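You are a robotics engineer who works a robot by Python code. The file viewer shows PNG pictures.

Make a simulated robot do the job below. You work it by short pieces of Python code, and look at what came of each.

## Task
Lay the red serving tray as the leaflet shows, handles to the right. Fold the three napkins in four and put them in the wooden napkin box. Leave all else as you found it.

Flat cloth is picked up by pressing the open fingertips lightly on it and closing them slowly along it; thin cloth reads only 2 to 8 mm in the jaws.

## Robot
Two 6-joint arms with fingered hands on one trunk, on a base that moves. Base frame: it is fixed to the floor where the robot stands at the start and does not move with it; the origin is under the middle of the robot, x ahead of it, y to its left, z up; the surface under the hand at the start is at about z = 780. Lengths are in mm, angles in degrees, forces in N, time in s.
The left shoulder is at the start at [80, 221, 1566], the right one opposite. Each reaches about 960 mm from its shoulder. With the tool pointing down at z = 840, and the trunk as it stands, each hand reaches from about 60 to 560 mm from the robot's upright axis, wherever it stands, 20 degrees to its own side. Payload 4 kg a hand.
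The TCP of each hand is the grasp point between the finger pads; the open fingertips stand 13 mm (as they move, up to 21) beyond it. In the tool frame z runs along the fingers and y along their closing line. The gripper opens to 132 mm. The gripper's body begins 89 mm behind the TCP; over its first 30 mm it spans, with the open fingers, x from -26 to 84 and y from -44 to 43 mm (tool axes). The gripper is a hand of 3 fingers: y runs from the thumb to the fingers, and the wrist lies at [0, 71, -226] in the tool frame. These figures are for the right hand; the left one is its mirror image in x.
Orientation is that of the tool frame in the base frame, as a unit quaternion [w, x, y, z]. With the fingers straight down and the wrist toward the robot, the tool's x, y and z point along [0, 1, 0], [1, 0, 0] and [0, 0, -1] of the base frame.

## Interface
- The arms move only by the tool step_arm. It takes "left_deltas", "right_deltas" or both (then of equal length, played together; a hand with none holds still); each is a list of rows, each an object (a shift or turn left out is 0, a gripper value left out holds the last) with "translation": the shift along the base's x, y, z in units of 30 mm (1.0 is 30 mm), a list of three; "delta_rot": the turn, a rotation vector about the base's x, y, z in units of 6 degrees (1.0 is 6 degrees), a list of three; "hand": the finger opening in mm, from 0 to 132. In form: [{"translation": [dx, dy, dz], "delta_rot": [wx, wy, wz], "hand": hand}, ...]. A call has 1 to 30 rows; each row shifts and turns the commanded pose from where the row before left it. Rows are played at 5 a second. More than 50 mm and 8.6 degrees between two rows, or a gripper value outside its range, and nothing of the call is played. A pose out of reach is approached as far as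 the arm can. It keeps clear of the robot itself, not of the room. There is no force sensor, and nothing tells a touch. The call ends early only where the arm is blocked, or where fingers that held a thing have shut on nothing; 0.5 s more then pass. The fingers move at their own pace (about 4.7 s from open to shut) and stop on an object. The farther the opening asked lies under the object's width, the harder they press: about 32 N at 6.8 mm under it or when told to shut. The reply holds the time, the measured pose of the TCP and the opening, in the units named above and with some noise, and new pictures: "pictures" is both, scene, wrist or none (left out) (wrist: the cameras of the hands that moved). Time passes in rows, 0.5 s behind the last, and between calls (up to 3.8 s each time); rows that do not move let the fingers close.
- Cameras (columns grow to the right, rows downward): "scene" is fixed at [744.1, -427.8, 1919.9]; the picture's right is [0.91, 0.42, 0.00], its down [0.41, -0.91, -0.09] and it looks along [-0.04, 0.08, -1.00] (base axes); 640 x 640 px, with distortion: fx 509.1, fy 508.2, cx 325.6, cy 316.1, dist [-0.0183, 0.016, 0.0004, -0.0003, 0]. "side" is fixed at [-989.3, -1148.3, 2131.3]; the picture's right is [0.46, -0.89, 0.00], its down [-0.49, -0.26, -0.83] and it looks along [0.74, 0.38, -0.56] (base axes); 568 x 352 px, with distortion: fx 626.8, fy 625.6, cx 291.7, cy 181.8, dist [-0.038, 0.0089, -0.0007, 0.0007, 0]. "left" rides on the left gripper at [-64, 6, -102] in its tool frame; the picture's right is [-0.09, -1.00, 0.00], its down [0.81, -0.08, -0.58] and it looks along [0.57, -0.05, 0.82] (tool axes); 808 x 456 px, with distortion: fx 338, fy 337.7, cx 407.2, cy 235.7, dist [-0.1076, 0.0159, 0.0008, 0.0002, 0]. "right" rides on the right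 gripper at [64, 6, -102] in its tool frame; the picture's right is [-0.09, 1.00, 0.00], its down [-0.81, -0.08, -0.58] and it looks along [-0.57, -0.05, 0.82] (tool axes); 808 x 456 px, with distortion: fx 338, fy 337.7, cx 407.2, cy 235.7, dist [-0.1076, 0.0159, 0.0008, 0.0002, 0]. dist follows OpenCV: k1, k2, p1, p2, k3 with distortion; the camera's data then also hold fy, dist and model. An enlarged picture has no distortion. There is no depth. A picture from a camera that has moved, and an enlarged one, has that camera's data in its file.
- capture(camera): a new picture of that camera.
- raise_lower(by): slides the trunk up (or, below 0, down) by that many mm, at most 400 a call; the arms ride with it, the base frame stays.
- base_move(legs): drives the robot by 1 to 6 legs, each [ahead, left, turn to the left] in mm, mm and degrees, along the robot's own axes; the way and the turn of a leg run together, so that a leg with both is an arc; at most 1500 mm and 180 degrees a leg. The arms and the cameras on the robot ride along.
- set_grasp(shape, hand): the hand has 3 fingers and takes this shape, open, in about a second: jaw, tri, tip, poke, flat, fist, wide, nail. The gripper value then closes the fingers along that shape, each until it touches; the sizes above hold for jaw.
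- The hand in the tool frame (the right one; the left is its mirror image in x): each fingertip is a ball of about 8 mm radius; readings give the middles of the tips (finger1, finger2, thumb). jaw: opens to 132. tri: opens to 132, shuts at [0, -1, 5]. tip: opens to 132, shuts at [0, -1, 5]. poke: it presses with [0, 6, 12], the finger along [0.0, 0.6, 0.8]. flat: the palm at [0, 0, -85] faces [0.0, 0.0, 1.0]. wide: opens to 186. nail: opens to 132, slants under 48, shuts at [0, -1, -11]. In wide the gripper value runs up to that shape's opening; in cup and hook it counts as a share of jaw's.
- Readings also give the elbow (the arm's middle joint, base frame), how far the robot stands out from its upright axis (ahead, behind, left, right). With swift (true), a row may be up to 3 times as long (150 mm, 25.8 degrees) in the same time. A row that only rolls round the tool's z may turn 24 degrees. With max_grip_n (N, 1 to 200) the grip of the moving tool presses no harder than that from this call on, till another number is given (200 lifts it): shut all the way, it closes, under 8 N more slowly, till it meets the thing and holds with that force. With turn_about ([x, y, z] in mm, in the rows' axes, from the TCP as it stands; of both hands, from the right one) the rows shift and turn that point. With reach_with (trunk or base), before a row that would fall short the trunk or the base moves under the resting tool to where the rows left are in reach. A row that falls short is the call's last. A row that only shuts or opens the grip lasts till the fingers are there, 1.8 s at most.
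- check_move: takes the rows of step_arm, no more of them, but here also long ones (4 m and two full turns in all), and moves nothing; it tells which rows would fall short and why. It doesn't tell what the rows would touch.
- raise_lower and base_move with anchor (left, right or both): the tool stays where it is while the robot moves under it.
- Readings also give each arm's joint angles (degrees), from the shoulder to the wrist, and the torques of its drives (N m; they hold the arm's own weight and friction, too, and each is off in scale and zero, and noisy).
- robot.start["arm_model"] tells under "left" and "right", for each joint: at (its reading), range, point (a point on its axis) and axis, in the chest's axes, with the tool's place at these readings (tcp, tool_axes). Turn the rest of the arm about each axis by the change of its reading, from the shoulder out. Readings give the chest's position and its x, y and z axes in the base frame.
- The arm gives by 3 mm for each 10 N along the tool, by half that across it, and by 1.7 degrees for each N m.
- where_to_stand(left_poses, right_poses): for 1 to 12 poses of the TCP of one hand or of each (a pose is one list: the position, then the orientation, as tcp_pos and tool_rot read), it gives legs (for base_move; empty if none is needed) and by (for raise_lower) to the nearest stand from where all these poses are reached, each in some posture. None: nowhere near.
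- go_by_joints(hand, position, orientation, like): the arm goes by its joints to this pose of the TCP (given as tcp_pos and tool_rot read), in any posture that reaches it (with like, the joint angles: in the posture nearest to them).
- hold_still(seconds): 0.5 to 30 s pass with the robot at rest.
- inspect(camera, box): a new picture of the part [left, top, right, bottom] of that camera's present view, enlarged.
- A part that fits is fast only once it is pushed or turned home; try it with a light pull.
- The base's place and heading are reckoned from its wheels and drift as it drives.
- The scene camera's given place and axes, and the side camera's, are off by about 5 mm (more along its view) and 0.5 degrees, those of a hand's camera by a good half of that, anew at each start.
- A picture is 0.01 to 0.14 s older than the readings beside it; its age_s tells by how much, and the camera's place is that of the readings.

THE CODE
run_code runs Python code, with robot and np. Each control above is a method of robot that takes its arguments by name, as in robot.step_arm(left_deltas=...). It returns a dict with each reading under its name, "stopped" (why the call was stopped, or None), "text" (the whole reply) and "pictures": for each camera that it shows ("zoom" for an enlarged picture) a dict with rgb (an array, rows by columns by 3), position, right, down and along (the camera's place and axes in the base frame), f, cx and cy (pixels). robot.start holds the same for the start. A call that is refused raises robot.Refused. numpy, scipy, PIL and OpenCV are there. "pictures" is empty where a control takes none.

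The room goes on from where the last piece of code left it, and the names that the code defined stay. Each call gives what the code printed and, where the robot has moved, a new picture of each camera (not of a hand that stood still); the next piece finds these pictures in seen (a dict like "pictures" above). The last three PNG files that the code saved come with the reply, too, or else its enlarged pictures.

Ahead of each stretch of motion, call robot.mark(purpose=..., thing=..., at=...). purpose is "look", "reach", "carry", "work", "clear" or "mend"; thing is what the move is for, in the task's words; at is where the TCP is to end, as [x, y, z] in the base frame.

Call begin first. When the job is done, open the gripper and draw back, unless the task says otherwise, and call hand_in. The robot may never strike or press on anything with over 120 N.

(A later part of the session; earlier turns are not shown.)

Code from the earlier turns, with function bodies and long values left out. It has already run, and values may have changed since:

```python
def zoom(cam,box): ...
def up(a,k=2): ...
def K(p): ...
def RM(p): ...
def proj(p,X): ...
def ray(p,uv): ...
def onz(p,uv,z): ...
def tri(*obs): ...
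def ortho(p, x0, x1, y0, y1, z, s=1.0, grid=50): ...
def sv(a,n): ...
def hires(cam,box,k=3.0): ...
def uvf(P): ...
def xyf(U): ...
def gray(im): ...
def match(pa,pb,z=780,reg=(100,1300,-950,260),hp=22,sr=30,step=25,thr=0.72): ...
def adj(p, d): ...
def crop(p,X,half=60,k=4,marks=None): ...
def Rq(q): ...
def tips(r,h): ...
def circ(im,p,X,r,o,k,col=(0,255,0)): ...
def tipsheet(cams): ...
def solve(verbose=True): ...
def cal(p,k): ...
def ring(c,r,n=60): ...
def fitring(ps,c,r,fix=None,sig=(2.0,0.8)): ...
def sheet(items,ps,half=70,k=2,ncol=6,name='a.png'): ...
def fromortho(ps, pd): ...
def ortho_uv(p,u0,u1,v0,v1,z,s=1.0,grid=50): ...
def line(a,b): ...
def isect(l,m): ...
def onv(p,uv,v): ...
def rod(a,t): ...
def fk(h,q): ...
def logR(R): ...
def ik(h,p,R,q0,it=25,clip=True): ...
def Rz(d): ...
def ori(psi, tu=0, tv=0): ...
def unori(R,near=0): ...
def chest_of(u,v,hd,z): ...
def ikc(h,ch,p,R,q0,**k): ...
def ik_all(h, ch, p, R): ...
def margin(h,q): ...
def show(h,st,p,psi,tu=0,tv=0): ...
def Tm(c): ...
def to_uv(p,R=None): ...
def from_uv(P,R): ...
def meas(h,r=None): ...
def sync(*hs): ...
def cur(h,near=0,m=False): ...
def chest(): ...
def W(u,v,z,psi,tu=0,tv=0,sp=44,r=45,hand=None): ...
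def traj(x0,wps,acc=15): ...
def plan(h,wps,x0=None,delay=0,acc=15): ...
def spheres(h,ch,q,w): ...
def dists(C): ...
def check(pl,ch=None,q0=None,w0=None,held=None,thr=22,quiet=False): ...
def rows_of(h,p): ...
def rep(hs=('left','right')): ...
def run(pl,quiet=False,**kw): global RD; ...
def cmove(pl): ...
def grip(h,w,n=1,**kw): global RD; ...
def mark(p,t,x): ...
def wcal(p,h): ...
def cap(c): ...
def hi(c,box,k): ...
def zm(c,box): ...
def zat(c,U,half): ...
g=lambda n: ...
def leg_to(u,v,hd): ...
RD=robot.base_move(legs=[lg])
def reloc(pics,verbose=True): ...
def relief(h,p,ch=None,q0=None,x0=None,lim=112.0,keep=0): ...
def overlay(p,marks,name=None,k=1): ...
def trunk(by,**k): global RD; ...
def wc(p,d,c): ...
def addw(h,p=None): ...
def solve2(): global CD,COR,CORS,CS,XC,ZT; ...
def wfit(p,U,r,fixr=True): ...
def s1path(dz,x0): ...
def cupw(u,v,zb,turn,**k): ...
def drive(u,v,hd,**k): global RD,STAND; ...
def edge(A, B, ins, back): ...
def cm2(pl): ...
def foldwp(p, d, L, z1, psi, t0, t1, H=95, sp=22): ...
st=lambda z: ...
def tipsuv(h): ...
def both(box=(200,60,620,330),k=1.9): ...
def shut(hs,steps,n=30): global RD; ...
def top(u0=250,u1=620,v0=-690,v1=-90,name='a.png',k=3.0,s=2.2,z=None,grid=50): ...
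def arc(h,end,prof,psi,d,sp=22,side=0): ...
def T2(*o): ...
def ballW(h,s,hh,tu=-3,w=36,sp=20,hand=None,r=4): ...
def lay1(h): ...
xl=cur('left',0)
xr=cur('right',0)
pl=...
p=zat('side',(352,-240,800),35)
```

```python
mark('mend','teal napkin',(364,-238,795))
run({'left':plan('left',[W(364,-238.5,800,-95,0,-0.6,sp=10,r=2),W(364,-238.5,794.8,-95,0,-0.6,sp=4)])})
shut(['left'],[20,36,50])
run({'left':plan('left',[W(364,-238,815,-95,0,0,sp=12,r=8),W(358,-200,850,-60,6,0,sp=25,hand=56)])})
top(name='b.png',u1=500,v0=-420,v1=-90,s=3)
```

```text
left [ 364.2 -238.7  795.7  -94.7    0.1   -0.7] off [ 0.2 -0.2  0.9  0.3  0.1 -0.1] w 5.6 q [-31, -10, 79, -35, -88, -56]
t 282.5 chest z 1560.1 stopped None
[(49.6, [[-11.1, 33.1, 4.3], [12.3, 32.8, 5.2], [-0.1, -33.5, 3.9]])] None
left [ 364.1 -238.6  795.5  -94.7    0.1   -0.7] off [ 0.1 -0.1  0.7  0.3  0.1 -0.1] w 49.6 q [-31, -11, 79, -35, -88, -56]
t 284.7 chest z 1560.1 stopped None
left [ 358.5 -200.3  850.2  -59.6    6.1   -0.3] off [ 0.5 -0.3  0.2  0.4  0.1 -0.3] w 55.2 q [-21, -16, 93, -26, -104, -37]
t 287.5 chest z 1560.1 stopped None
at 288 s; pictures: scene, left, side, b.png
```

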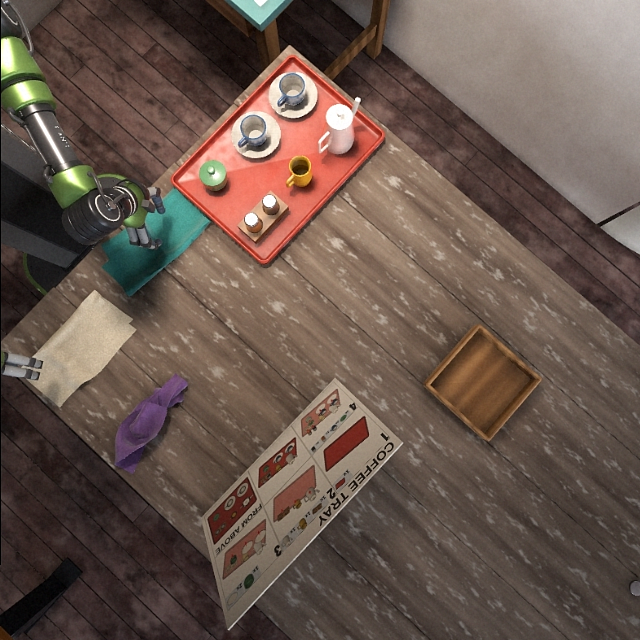

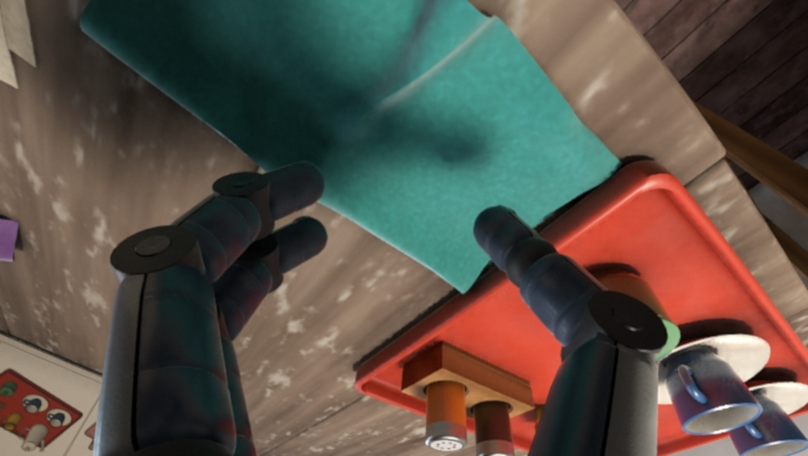

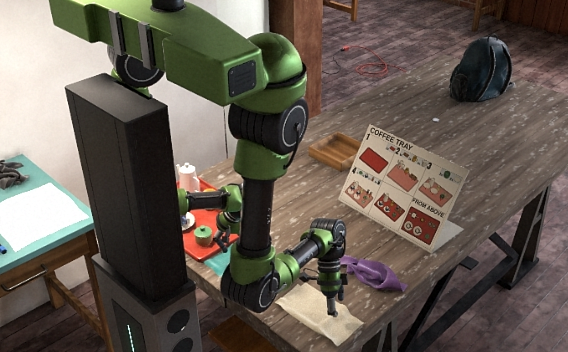

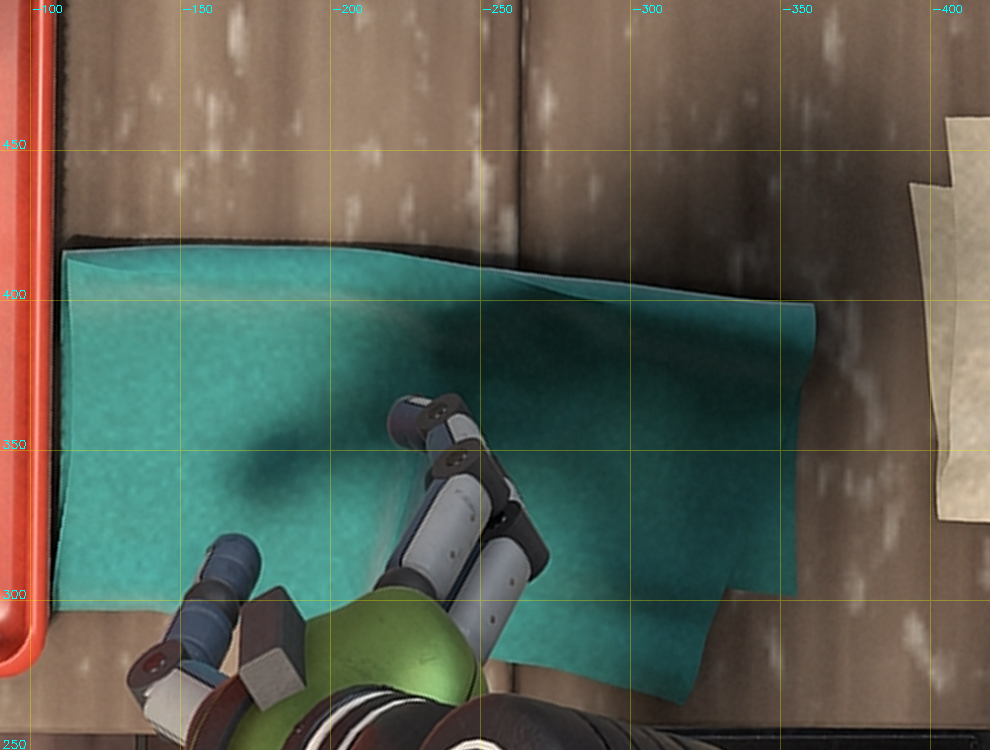

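```python
pl={'left':plan('left',[W(330,-285,822,-108.5,0,0,sp=30,r=15,hand=38),W(327,-290.5,800,-108.7,0,-0.6,sp=8,r=1),W(327,-290.5,794.2,-108.7,0,-0.6,sp=3)])}
check(pl); cm2(pl); mark('mend','teal napkin',(352,-314,794)); run(pl); print(tipsuv('left'))
pl={'left':plan('left',[W(351.5,-313.5,794.2,-92.5,0,-0.6,sp=4)])}; run(pl); print(tipsuv('left'))
top(name='b.png',u1=500,v0=-420,v1=-90,s=3)
```

```text
left rows 16 ik err 0.0 margin 11 @0 [-22, -15, 92, -27, -104, -38] max step 3 end [-46, -12, 79, -34, -89, -55]
  near: {'l:table': (0, 'tip', 15)} arms (82, 'wrist', 'wrist', 10)
every row is in reach
left fingertips at the last pose, as now bent (base frame): [[199.0, -395.0, 790.0], [218.0, -409.0, 790.0], [250.0, -343.0, 790.0]]
left [ 327.3 -290.8  795.6 -108.4   -0.    -0.8] off [ 0.3 -0.3  1.4  0.3 -0.  -0.2] w 37.5 q [-46, -12, 80, -34, -89, -55]
t 291.0 chest z 1560.1 stopped None
[[ 307.1 -312.9  791.1]
 [ 330.  -320.   791. ]
 [ 336.1 -264.8  791.2]]
left [ 350.8 -314.3  795.4  -92.5   -0.2   -0.6] off [-0.7 -0.8  1.2  0.  -0.2  0. ] w 38.8 q [-44, -5, 73, -28, -96, -44]
t 295.9 chest z 1560.1 stopped None
[[ 337.4 -341.   790.9]
 [ 361.3 -341.7  790.7]
 [ 351.9 -285.8  790.8]]
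at 296 s; pictures: scene, left, side, b.png
```

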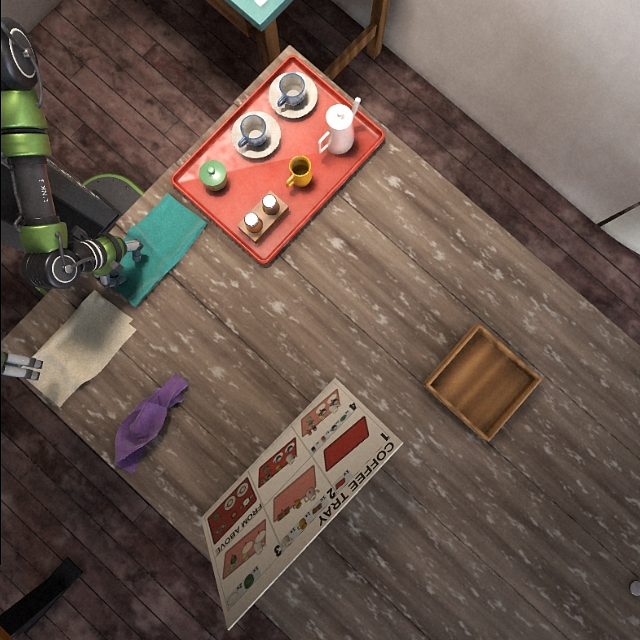

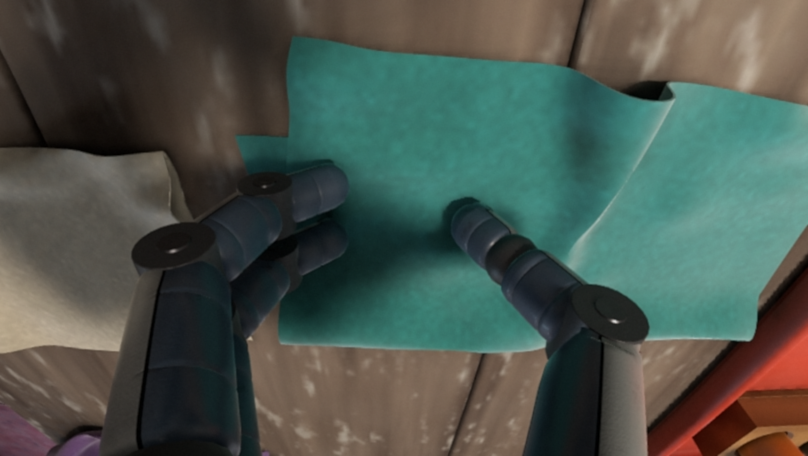

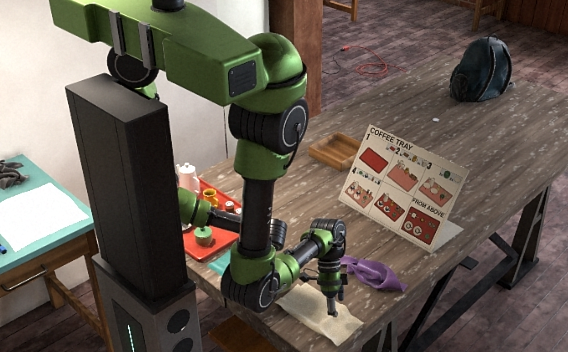

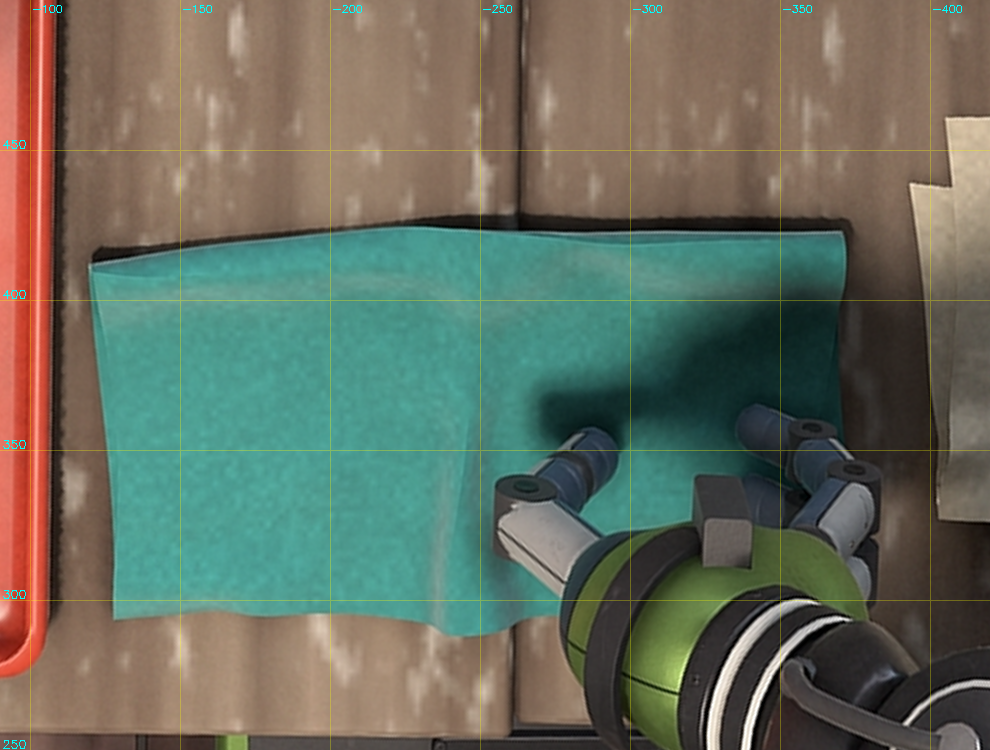

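```python
p=seen['left']
for n,q,z in [('bot R',(236,137),783),('top R',(292,38),783),('fold R',(279,343),790),('flute a',(570,67),784),('flute b',(675,83),786),('foldL',(753,340),790)]: print(n,uvf(onz(p,q,z)).round(1))
sv(ortho_uv(p,250,470,-420,-120,784,3.5,50),'a.png'); sv(zm('left',(500,0,808,174))['rgb'],'b.png'); sv(zat('side',(320,-200,790),30)['rgb'],'c.png')
```

```text
bot R [ 327.8 -376.8  783. ]
top R [ 295.6 -352.6  783. ]
fold R [ 434.3 -377.1  790. ]
flute a [ 298.8 -266.   784. ]
flute b [ 299.3 -229.8  786. ]
foldL [ 424.  -111.3  790. ]
at 296 s; pictures: a.png, b.png, c.png
```

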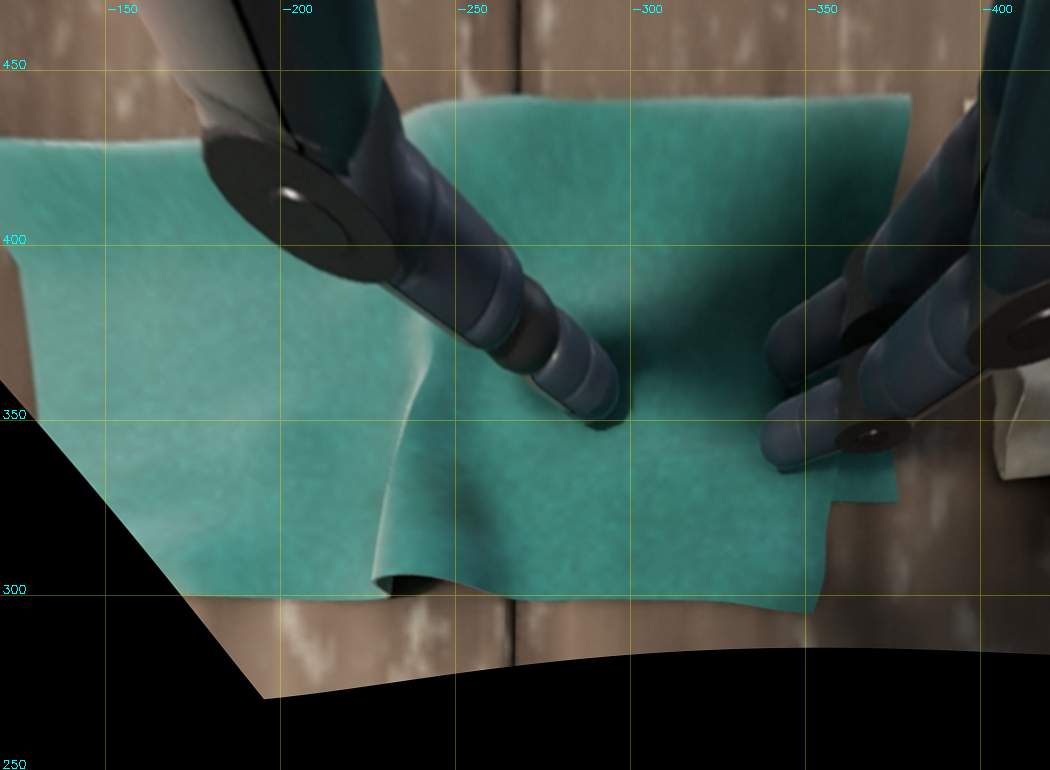

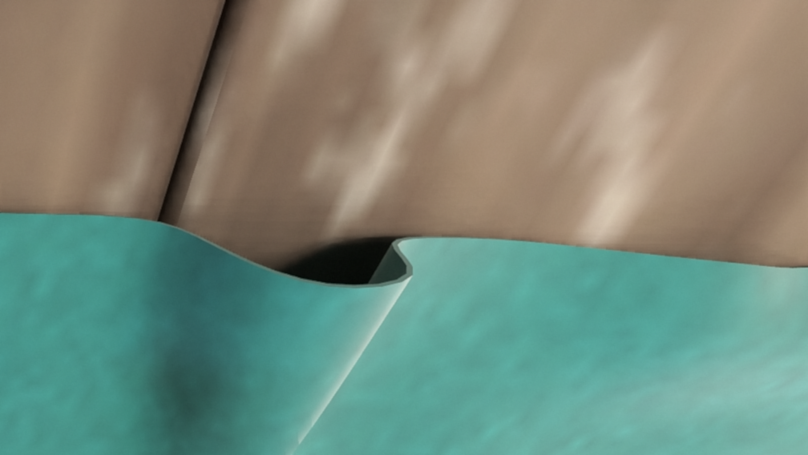

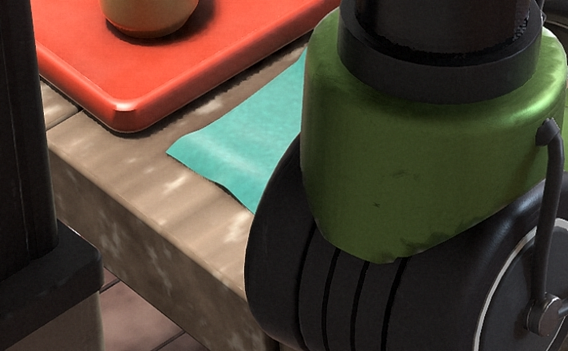

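```python
def tipW(h,i,B,psi,tu,tv,sp=10,r=2,hand=None,tips=None):
    t=np.array(RD[h+'_fingertips'] if tips is None else tips)[i]; P=np.array(B,float)-ori(psi,tu,tv)@t
    return W(*P,psi,tu,tv,sp=sp,r=r,hand=hand)
o=(-92,15,7)
print((np.array(RD['left_fingertips'])@ori(*o).T).round(1))
pl={'left':plan('left',[W(350.8,-314.3,806,-92.5,0,0,sp=8,r=6),tipW('left',0,(301,-345,801),*o,sp=16,r=5),tipW('left',0,(301,-345,789.6),*o,sp=4)])}
check(pl); cm2(pl); mark('mend','teal napkin',(340,-342,800)); run(pl); print(tipsuv('left'))
pl={'left':plan('left',[tipW('left',0,(309,-363,789.6),*o,sp=4)])}; run(pl); print(tipsuv('left'))
p=cap('left'); sv(ortho_uv(p,250,470,-420,-120,784,3.5,50),'a.png'); top(name='b.png',u1=500,v0=-420,v1=-90,s=3)
```

```text
[[-11.  -25.8 -11.2]
 [ 12.1 -26.6  -5.3]
 [  1.5  28.9  -0.4]]
left rows 11 ik err 0.0 margin 10 @7 [-62, -9, 76, -33, -105, -22] max step 4 end [-63, -8, 73, -32, -103, -21]
  near: {'l:table': (0, 'tip', 10)} arms (47, 'wrist', 'wrist', 2)
every row is in reach
left fingertips at the last pose, as now bent (base frame): [[188.0, -418.0, 790.0], [209.0, -426.0, 796.0], [215.0, -370.0, 801.0]]
left [ 311.4 -319.8  801.4  -92.    15.     6.7] off [-0.7 -0.5  0.6 -0.   0.  -0.3] w 38.4 q [-63, -8, 74, -32, -104, -20]
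t 298.5 chest z 1560.1 stopped None
[[ 300.3 -345.6  790.3]
 [ 323.5 -346.4  796.2]
 [ 312.9 -290.9  800.8]]
left [ 319.4 -338.2  801.   -92.    15.     6.7] off [-0.6 -1.   0.2 -0.   0.  -0.3] w 38.4 q [-64, -5, 71, -32, -104, -20]
t 300.0 chest z 1560.1 stopped None
[[ 308.3 -364.   789.9]
 [ 331.5 -364.8  795.8]
 [ 320.9 -309.3  800.4]]
at 300 s; pictures: scene, left, side, a.png, b.png
```

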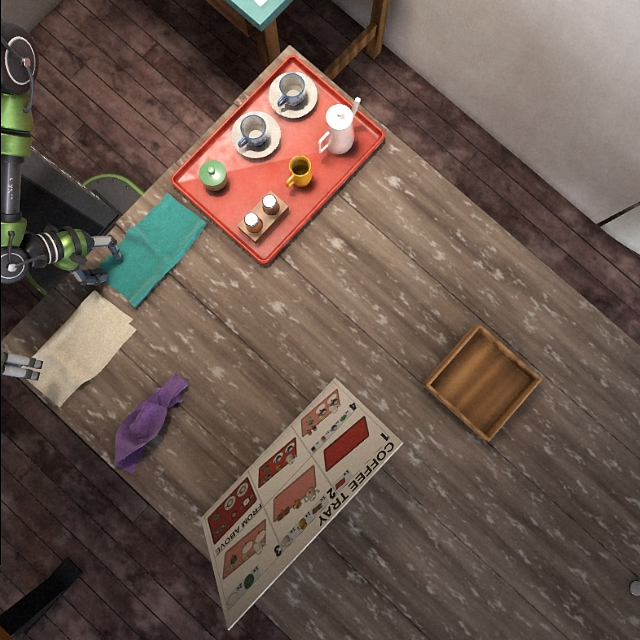

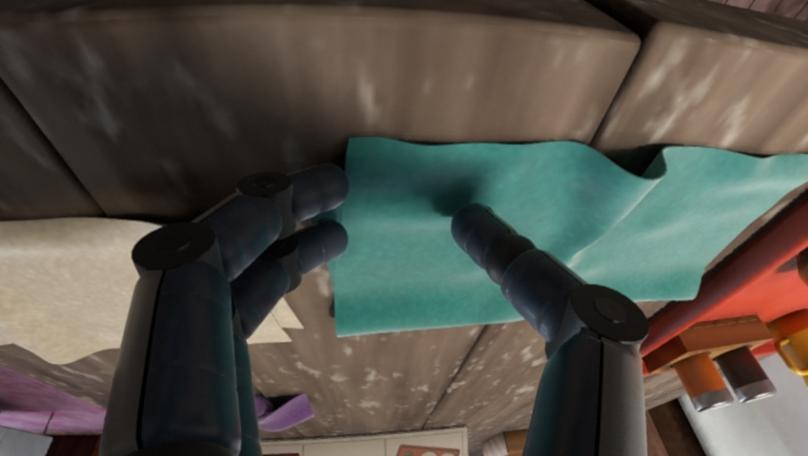

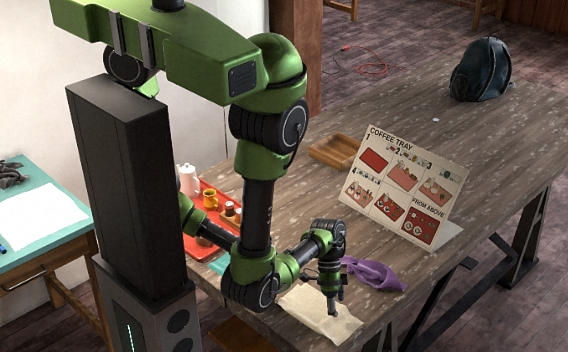

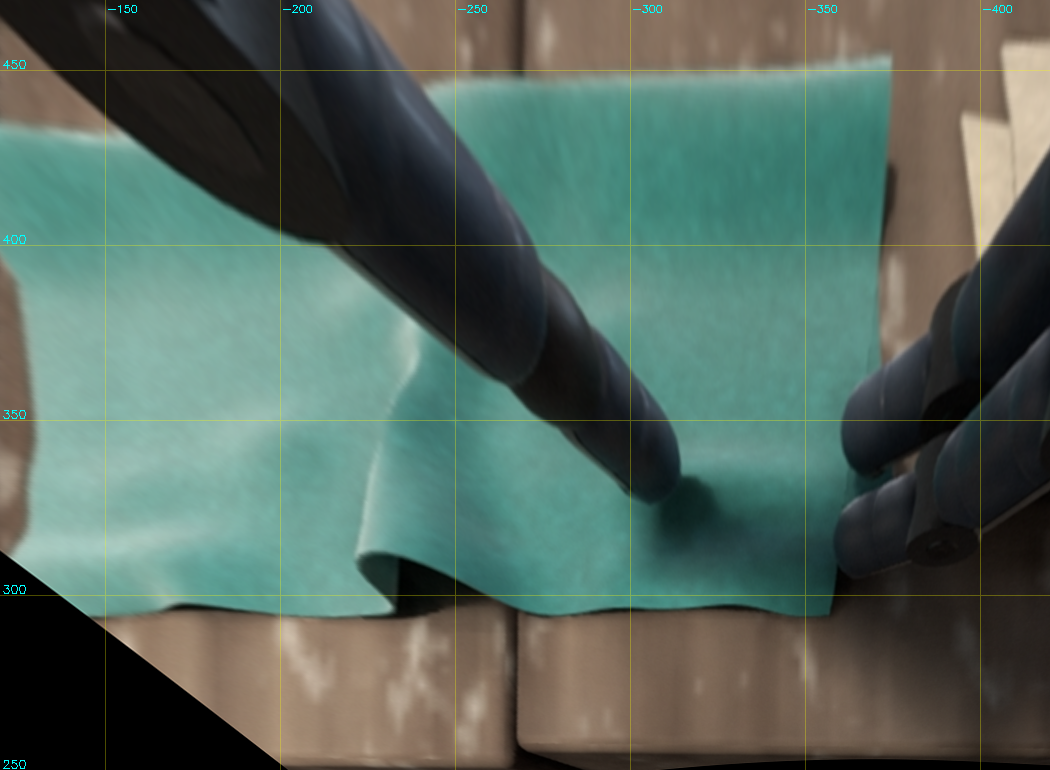

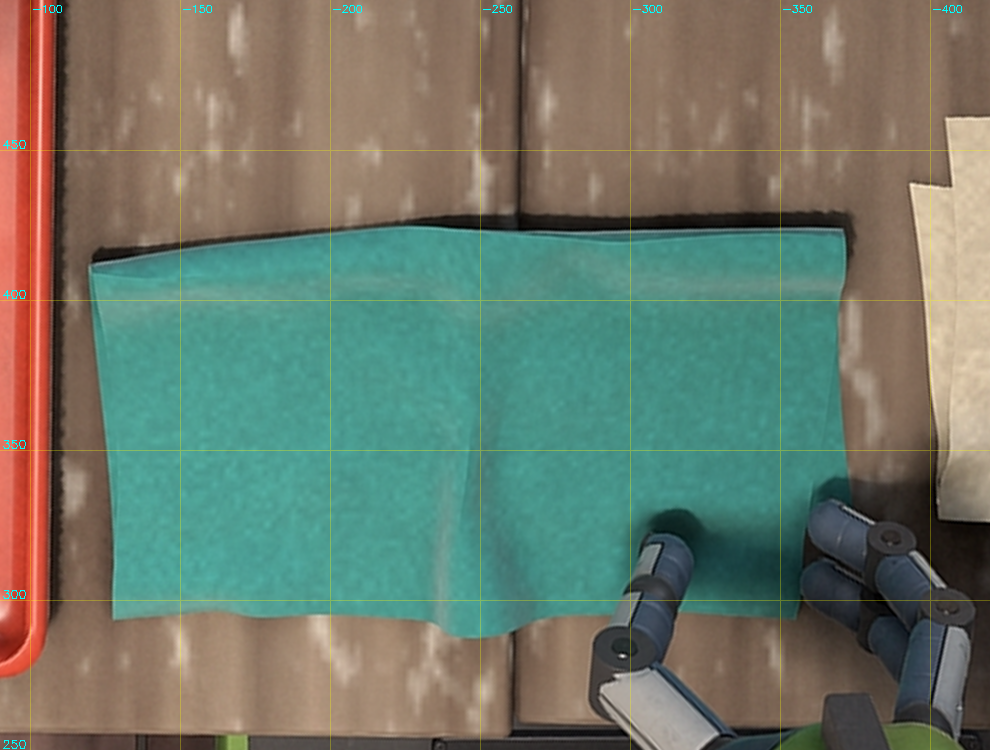

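```python
pl={'left':plan('left',[tipW('left',0,(307,-362,796),*o,sp=6,r=3),tipW('left',0,(301,-348,796),*o,sp=8,r=3),tipW('left',0,(301,-348,787.8),*o,sp=4)])}
run(pl); print(tipsuv('left'))
pl={'left':plan('left',[tipW('left',0,(310,-365,787.8),*o,sp=4)])}; run(pl); print(tipsuv('left'))
p=cap('left'); sv(ortho_uv(p,250,470,-420,-120,784,3.5,50),'a.png'); top(name='b.png',u1=500,v0=-420,v1=-90,s=3)
```

```text
left [ 311.7 -323.2  800.5  -92.    15.     6.7] off [-0.3 -1.   1.5 -0.   0.  -0.3] w 38.4 q [-64, -8, 74, -32, -104, -20]
t 301.4 chest z 1560.1 stopped None
[[ 300.6 -349.   789.4]
 [ 323.8 -349.8  795.3]
 [ 313.2 -294.3  799.9]]
left [ 319.7 -339.9  800.5  -92.1   14.9    6.7] off [-1.3 -0.7  1.5 -0.1 -0.1 -0.3] w 37.8 q [-64, -5, 71, -32, -104, -20]
t 303.1 chest z 1560.1 stopped None
[[ 308.8 -365.7  789.8]
 [ 331.7 -366.5  795.3]
 [ 321.3 -311.   799.9]]
at 303 s; pictures: scene, side, a.png, b.png
```

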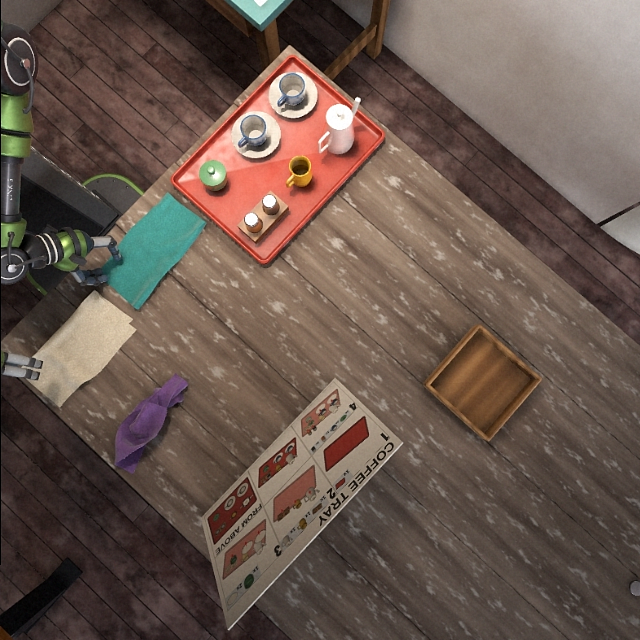

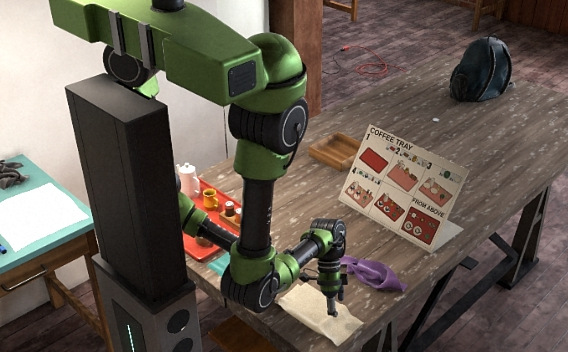

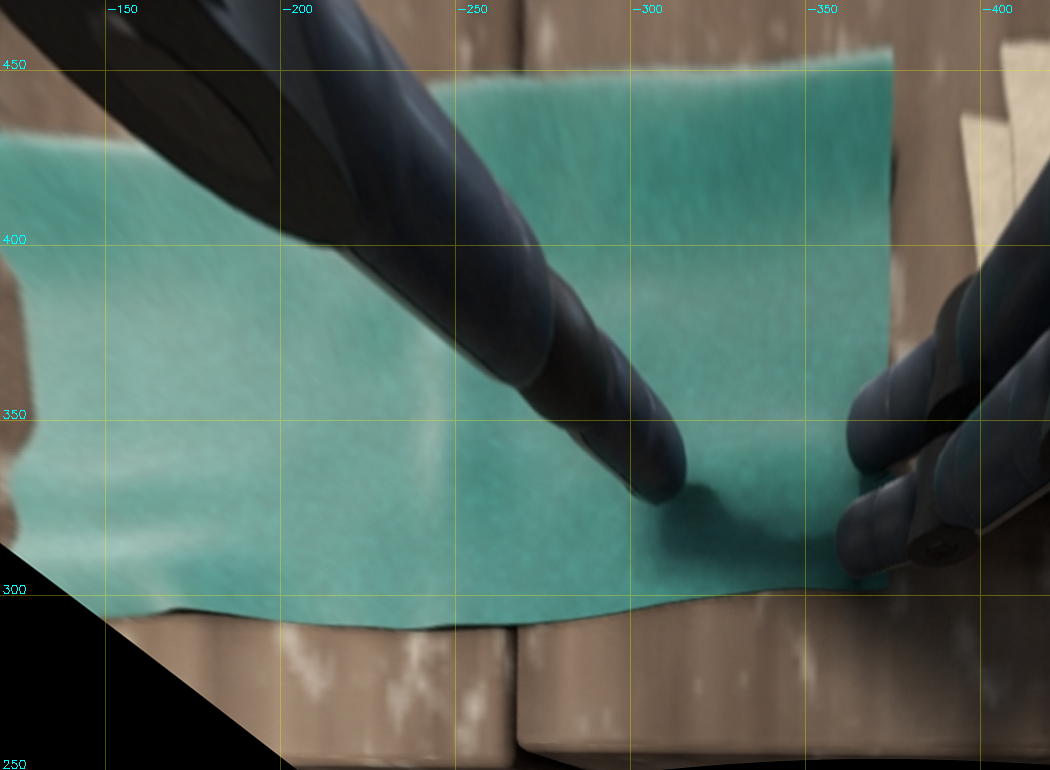

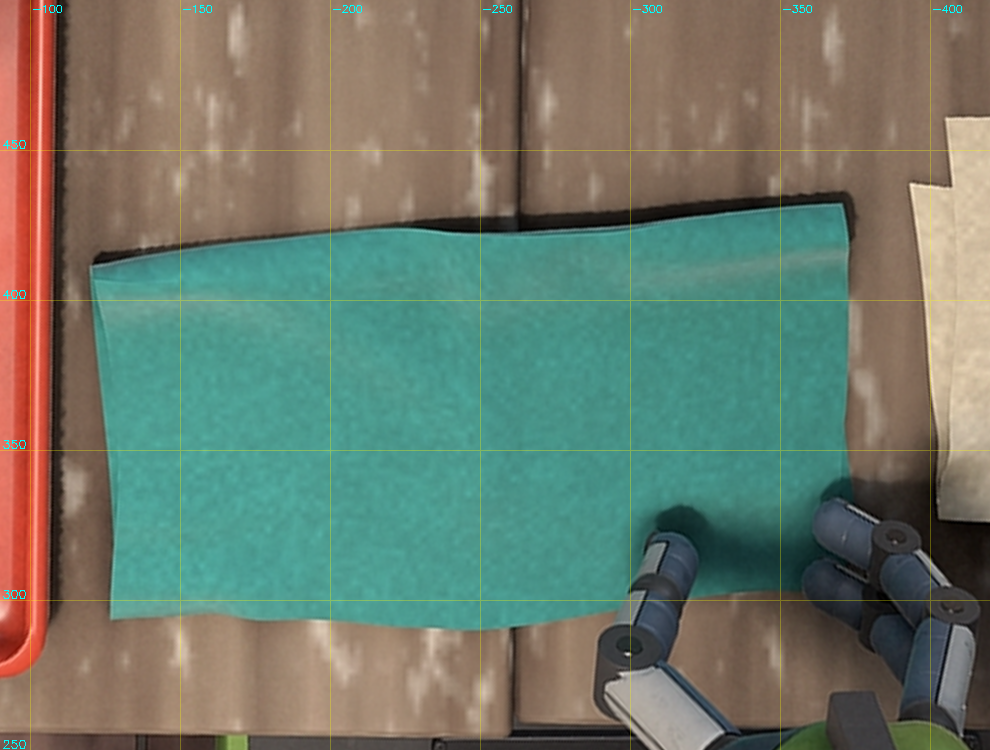

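```python
pl={'left':plan('left',[tipW('left',0,(327,-366,787.8),*o,sp=4,r=1),tipW('left',0,(328,-366,800),*o,sp=6,r=5),W(372,-345,822,-88,2,0,sp=16)])}; run(pl); print(tipsuv('left'))
p=cap('left'); sv(ortho_uv(p,250,470,-420,-120,784,3.5,50),'a.png'); top(name='b.png',u1=500,v0=-420,v1=-90,s=3)
```

```text
left [ 371.8 -345.5  822.2  -88.1    2.    -0.1] off [-0.2 -0.5  0.2 -0.1 -0.  -0.1] w 38.1 q [-46, -1, 74, -27, -102, -40]
t 306.2 chest z 1560.1 stopped None
[[ 361.4 -373.9  815.5]
 [ 384.5 -371.9  817.7]
 [ 370.9 -316.9  817.8]]
at 306 s; pictures: scene, left, side, a.png, b.png
```

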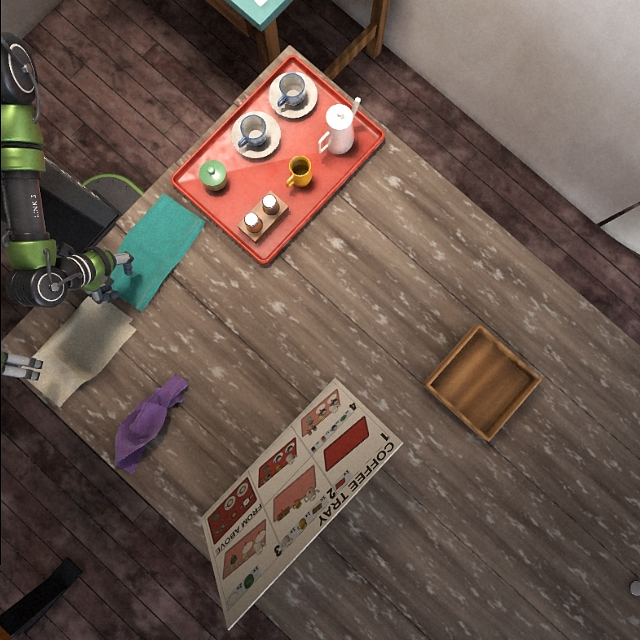

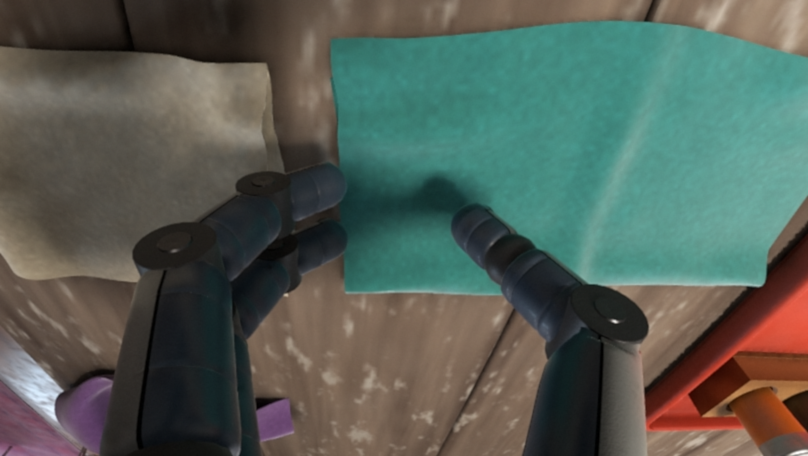

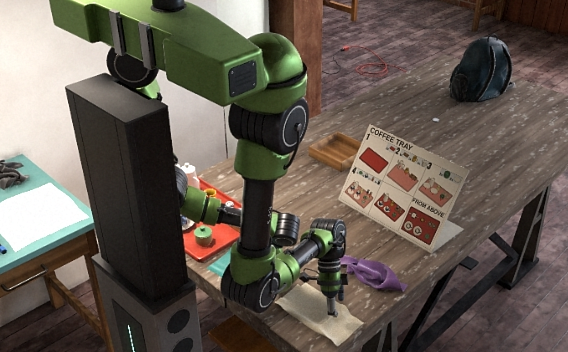

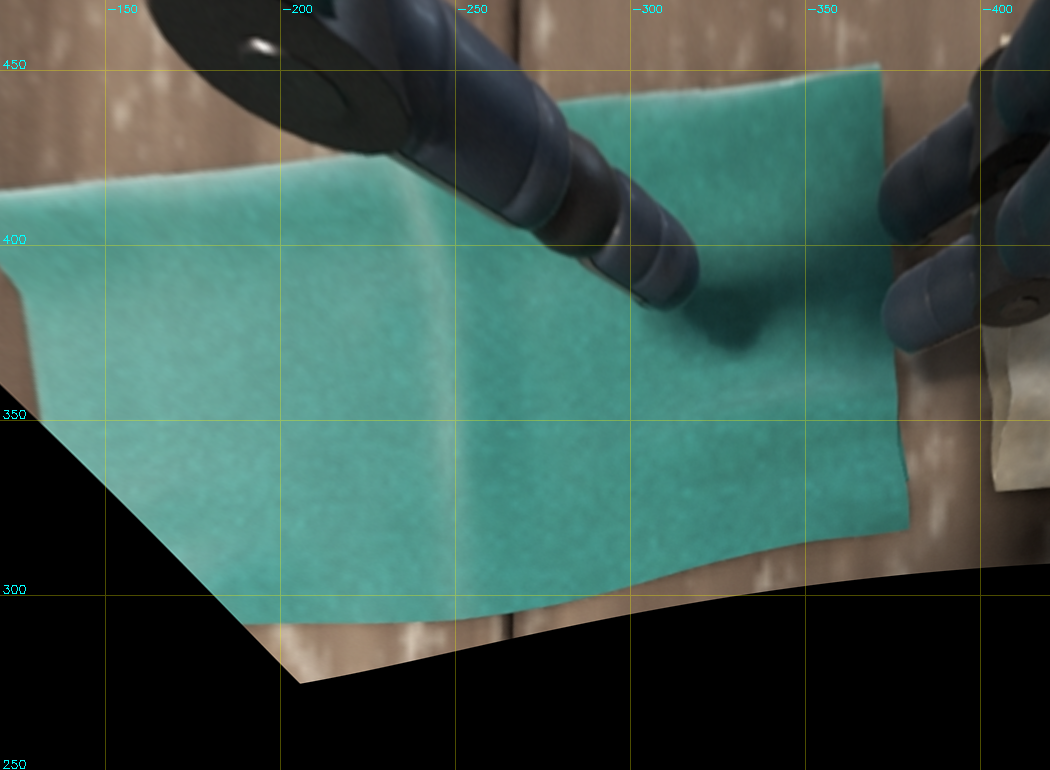

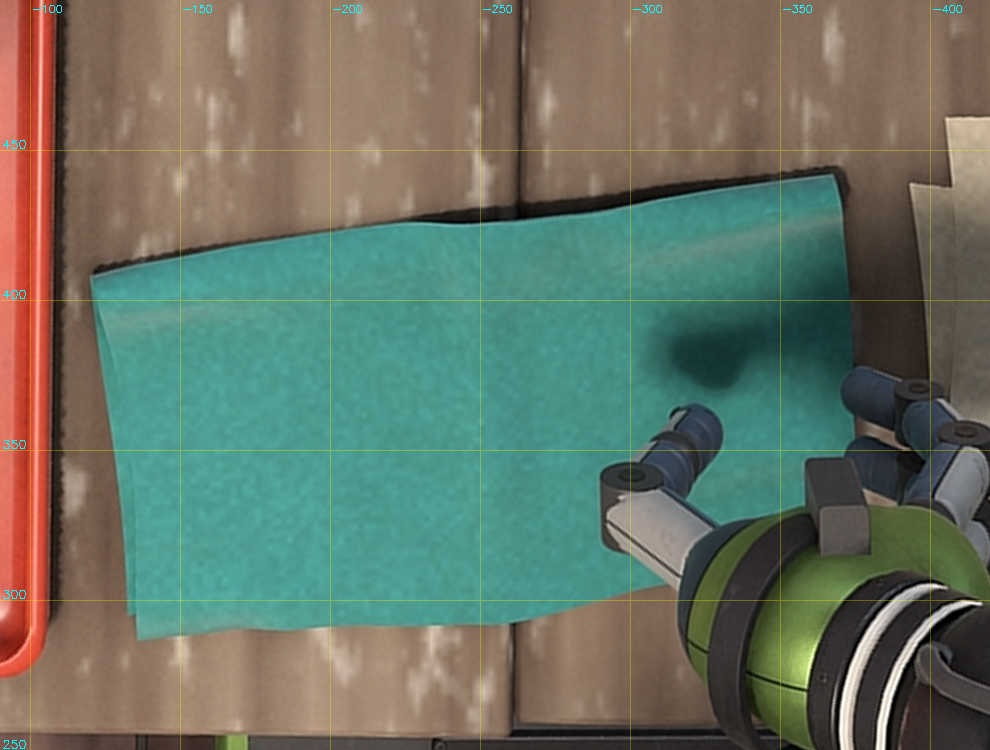

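```python
def dirv(psi): return np.array([np.cos(np.radians(psi)),np.sin(np.radians(psi))])
def sweep(h,psi,w0,frac=1.0,n=30):
    # close while the TCP moves toward the thumb so that the thumb stays put
    global RD
    ws=list(np.arange(w0-4,11,-4))+[0,0,0]; x=cur(h,psi); d=dirv(psi); p=[]; s=0
    for i,w in enumerate(ws):
        s+=(2.0 if w>0 else 3.0)*frac
        p.append((np.r_[x[:2]-d*s,x[2]-(0 if w>0 else 0.7*(i-len(ws)+4)),x[3:]],float(w)))
    run({h:p},max_grip_n=n); shut([h],[0])
E=np.array([381,-375.]); ps=-85; d=dirv(ps); P=E+d*5-d*24.5
mark('reach','teal napkin',(*P,793))
run({'left':plan('left',[W(*P,803,ps,0,-0.5,sp=12,r=2,hand=32),W(*P,793,ps,0,-0.5,sp=4)])}); print(tipsuv('left'))
sv(zm('left',(200,0,660,260))['rgb'],'a.png')
sweep('left',ps,32); print(tipsuv('left'))
sv(zm('left',(200,0,660,260))['rgb'],'b.png')
```

```text
left [ 378.8 -356.2  794.7  -85.    -0.1   -0.6] off [-0.5 -0.6  1.7  0.  -0.1 -0.1] w 32.9 q [-45, 4, 63, -24, -98, -37]
t 307.7 chest z 1560.2 stopped None
[[ 368.7 -381.1  789.6]
 [ 393.  -378.4  790.3]
 [ 376.6 -331.2  790.1]]
left [ 377.6 -338.5  793.3  -85.    -0.1   -0.8] off [-0.1 -1.8  2.4  0.  -0.1 -0.3] w 9.3 q [-43, 2, 65, -25, -98, -39]
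t 309.8 chest z 1560.2 stopped None
[(9.3, [[-12.1, 5.6, 2.8], [12.7, 5.7, 2.5], [0.0, -3.8, -1.8]])] None
left [ 377.7 -338.2  793.3  -85.    -0.1   -0.8] off [ 0.1 -1.6  2.4  0.  -0.1 -0.3] w 9.3 q [-43, 2, 65, -25, -98, -39]
t 310.1 chest z 1560.1 stopped None
[[ 366.2 -344.9  790.6]
 [ 390.9 -342.8  790.8]
 [ 377.4 -334.4  795. ]]
at 310 s; pictures: scene, left, side, a.png, b.png
```

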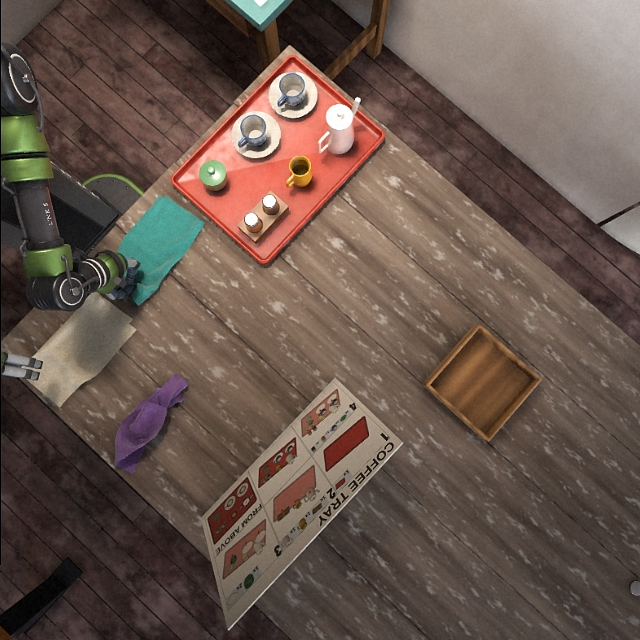

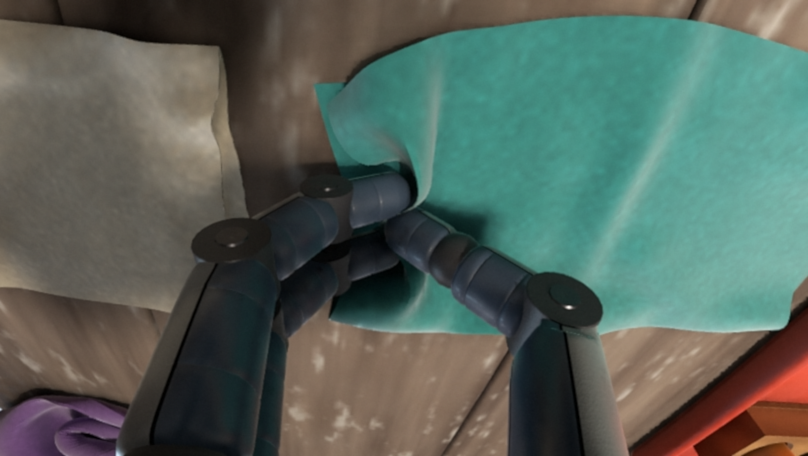

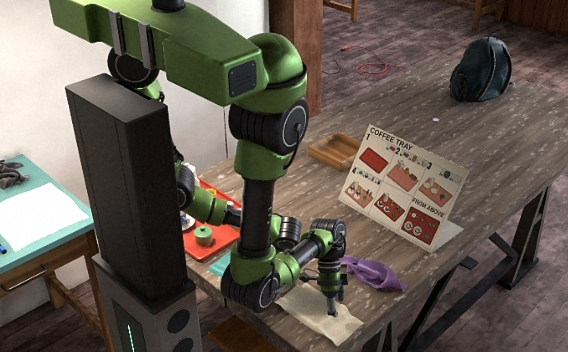

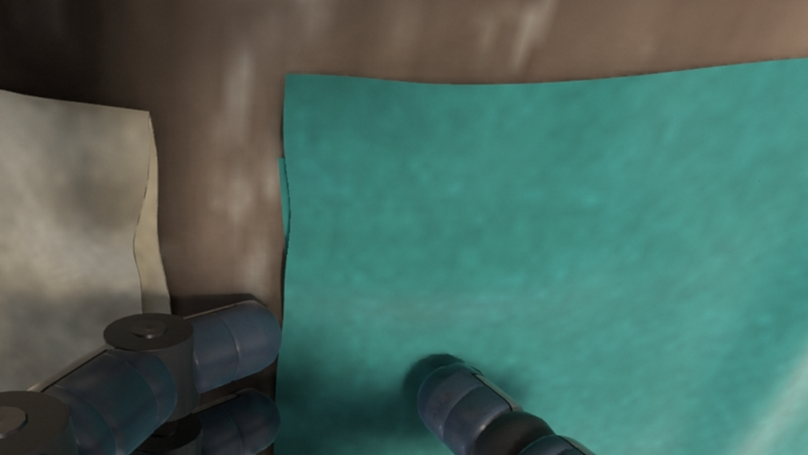

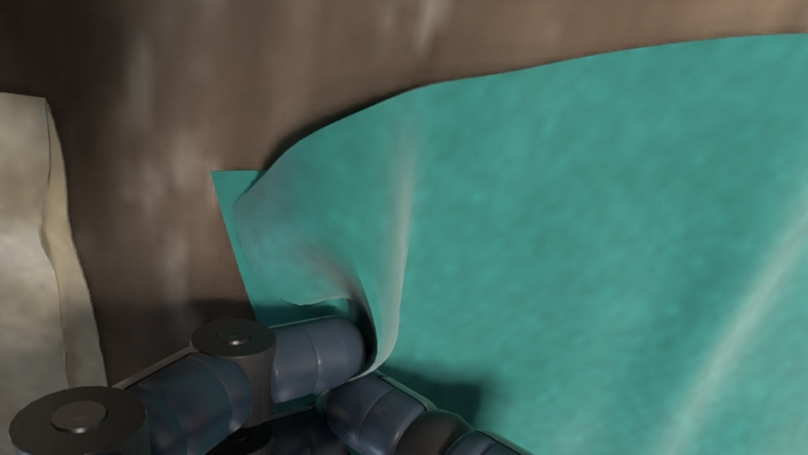

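```python
p=zm('left',(200,0,660,260))
for q in [(211,171),(255,320),(262,171)]: print(uvf(onz(p,q,782.5)).round(1))
sv(zm('left',(280,130,480,350))['rgb'],'a.png'); sv(zat('scene',(385,-350,790),45)['rgb'],'b.png'); sv(zm('right',(400,0,808,230))['rgb'],'c.png')
```

```text
[ 337.1 -374.7  782.5]
[ 367.7 -363.8  782.5]
[ 335.2 -364.6  782.5]
at 310 s; pictures: a.png, b.png, c.png
```

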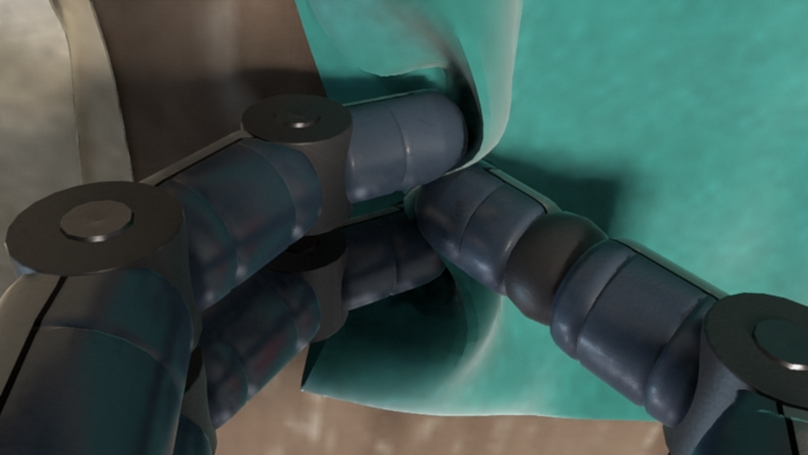

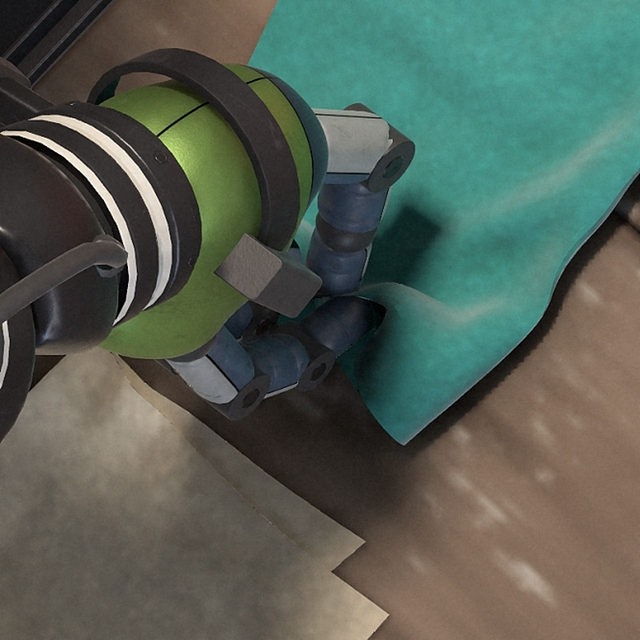

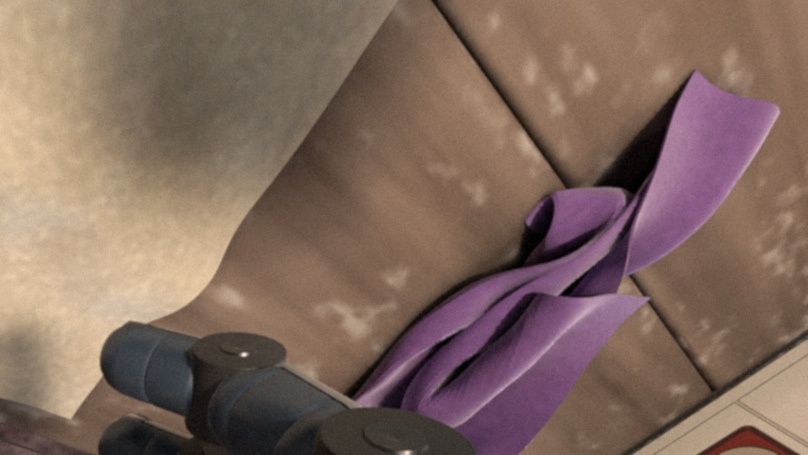

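```python
mark('work','teal napkin',(379,-340,820))
x=cur('left',-85)
run({'left':plan('left',[W(x[0],x[1]-3,818,-85,0,0,sp=7)])}); print(RD['left_fingertips'])
sv(zm('left',(200,0,660,260))['rgb'],'a.png'); sv(zat('scene',(385,-340,790),55)['rgb'],'b.png'); sv(zat('side',(380,-340,800),30)['rgb'],'c.png')
```

```text
left [ 377.2 -340.2  818.   -85.     0.1   -0.4] off [-0.4 -0.6  0.   0.   0.1 -0.4] w 9.0 q [-44, 0, 72, -26, -102, -40]
t 311.5 chest z 1560.1 stopped None
[[-12.1, 5.6, 2.8], [11.6, 4.9, 2.3], [0.0, -3.8, -1.8]]
at 312 s; pictures: scene, left, side, a.png, b.png, c.png
```

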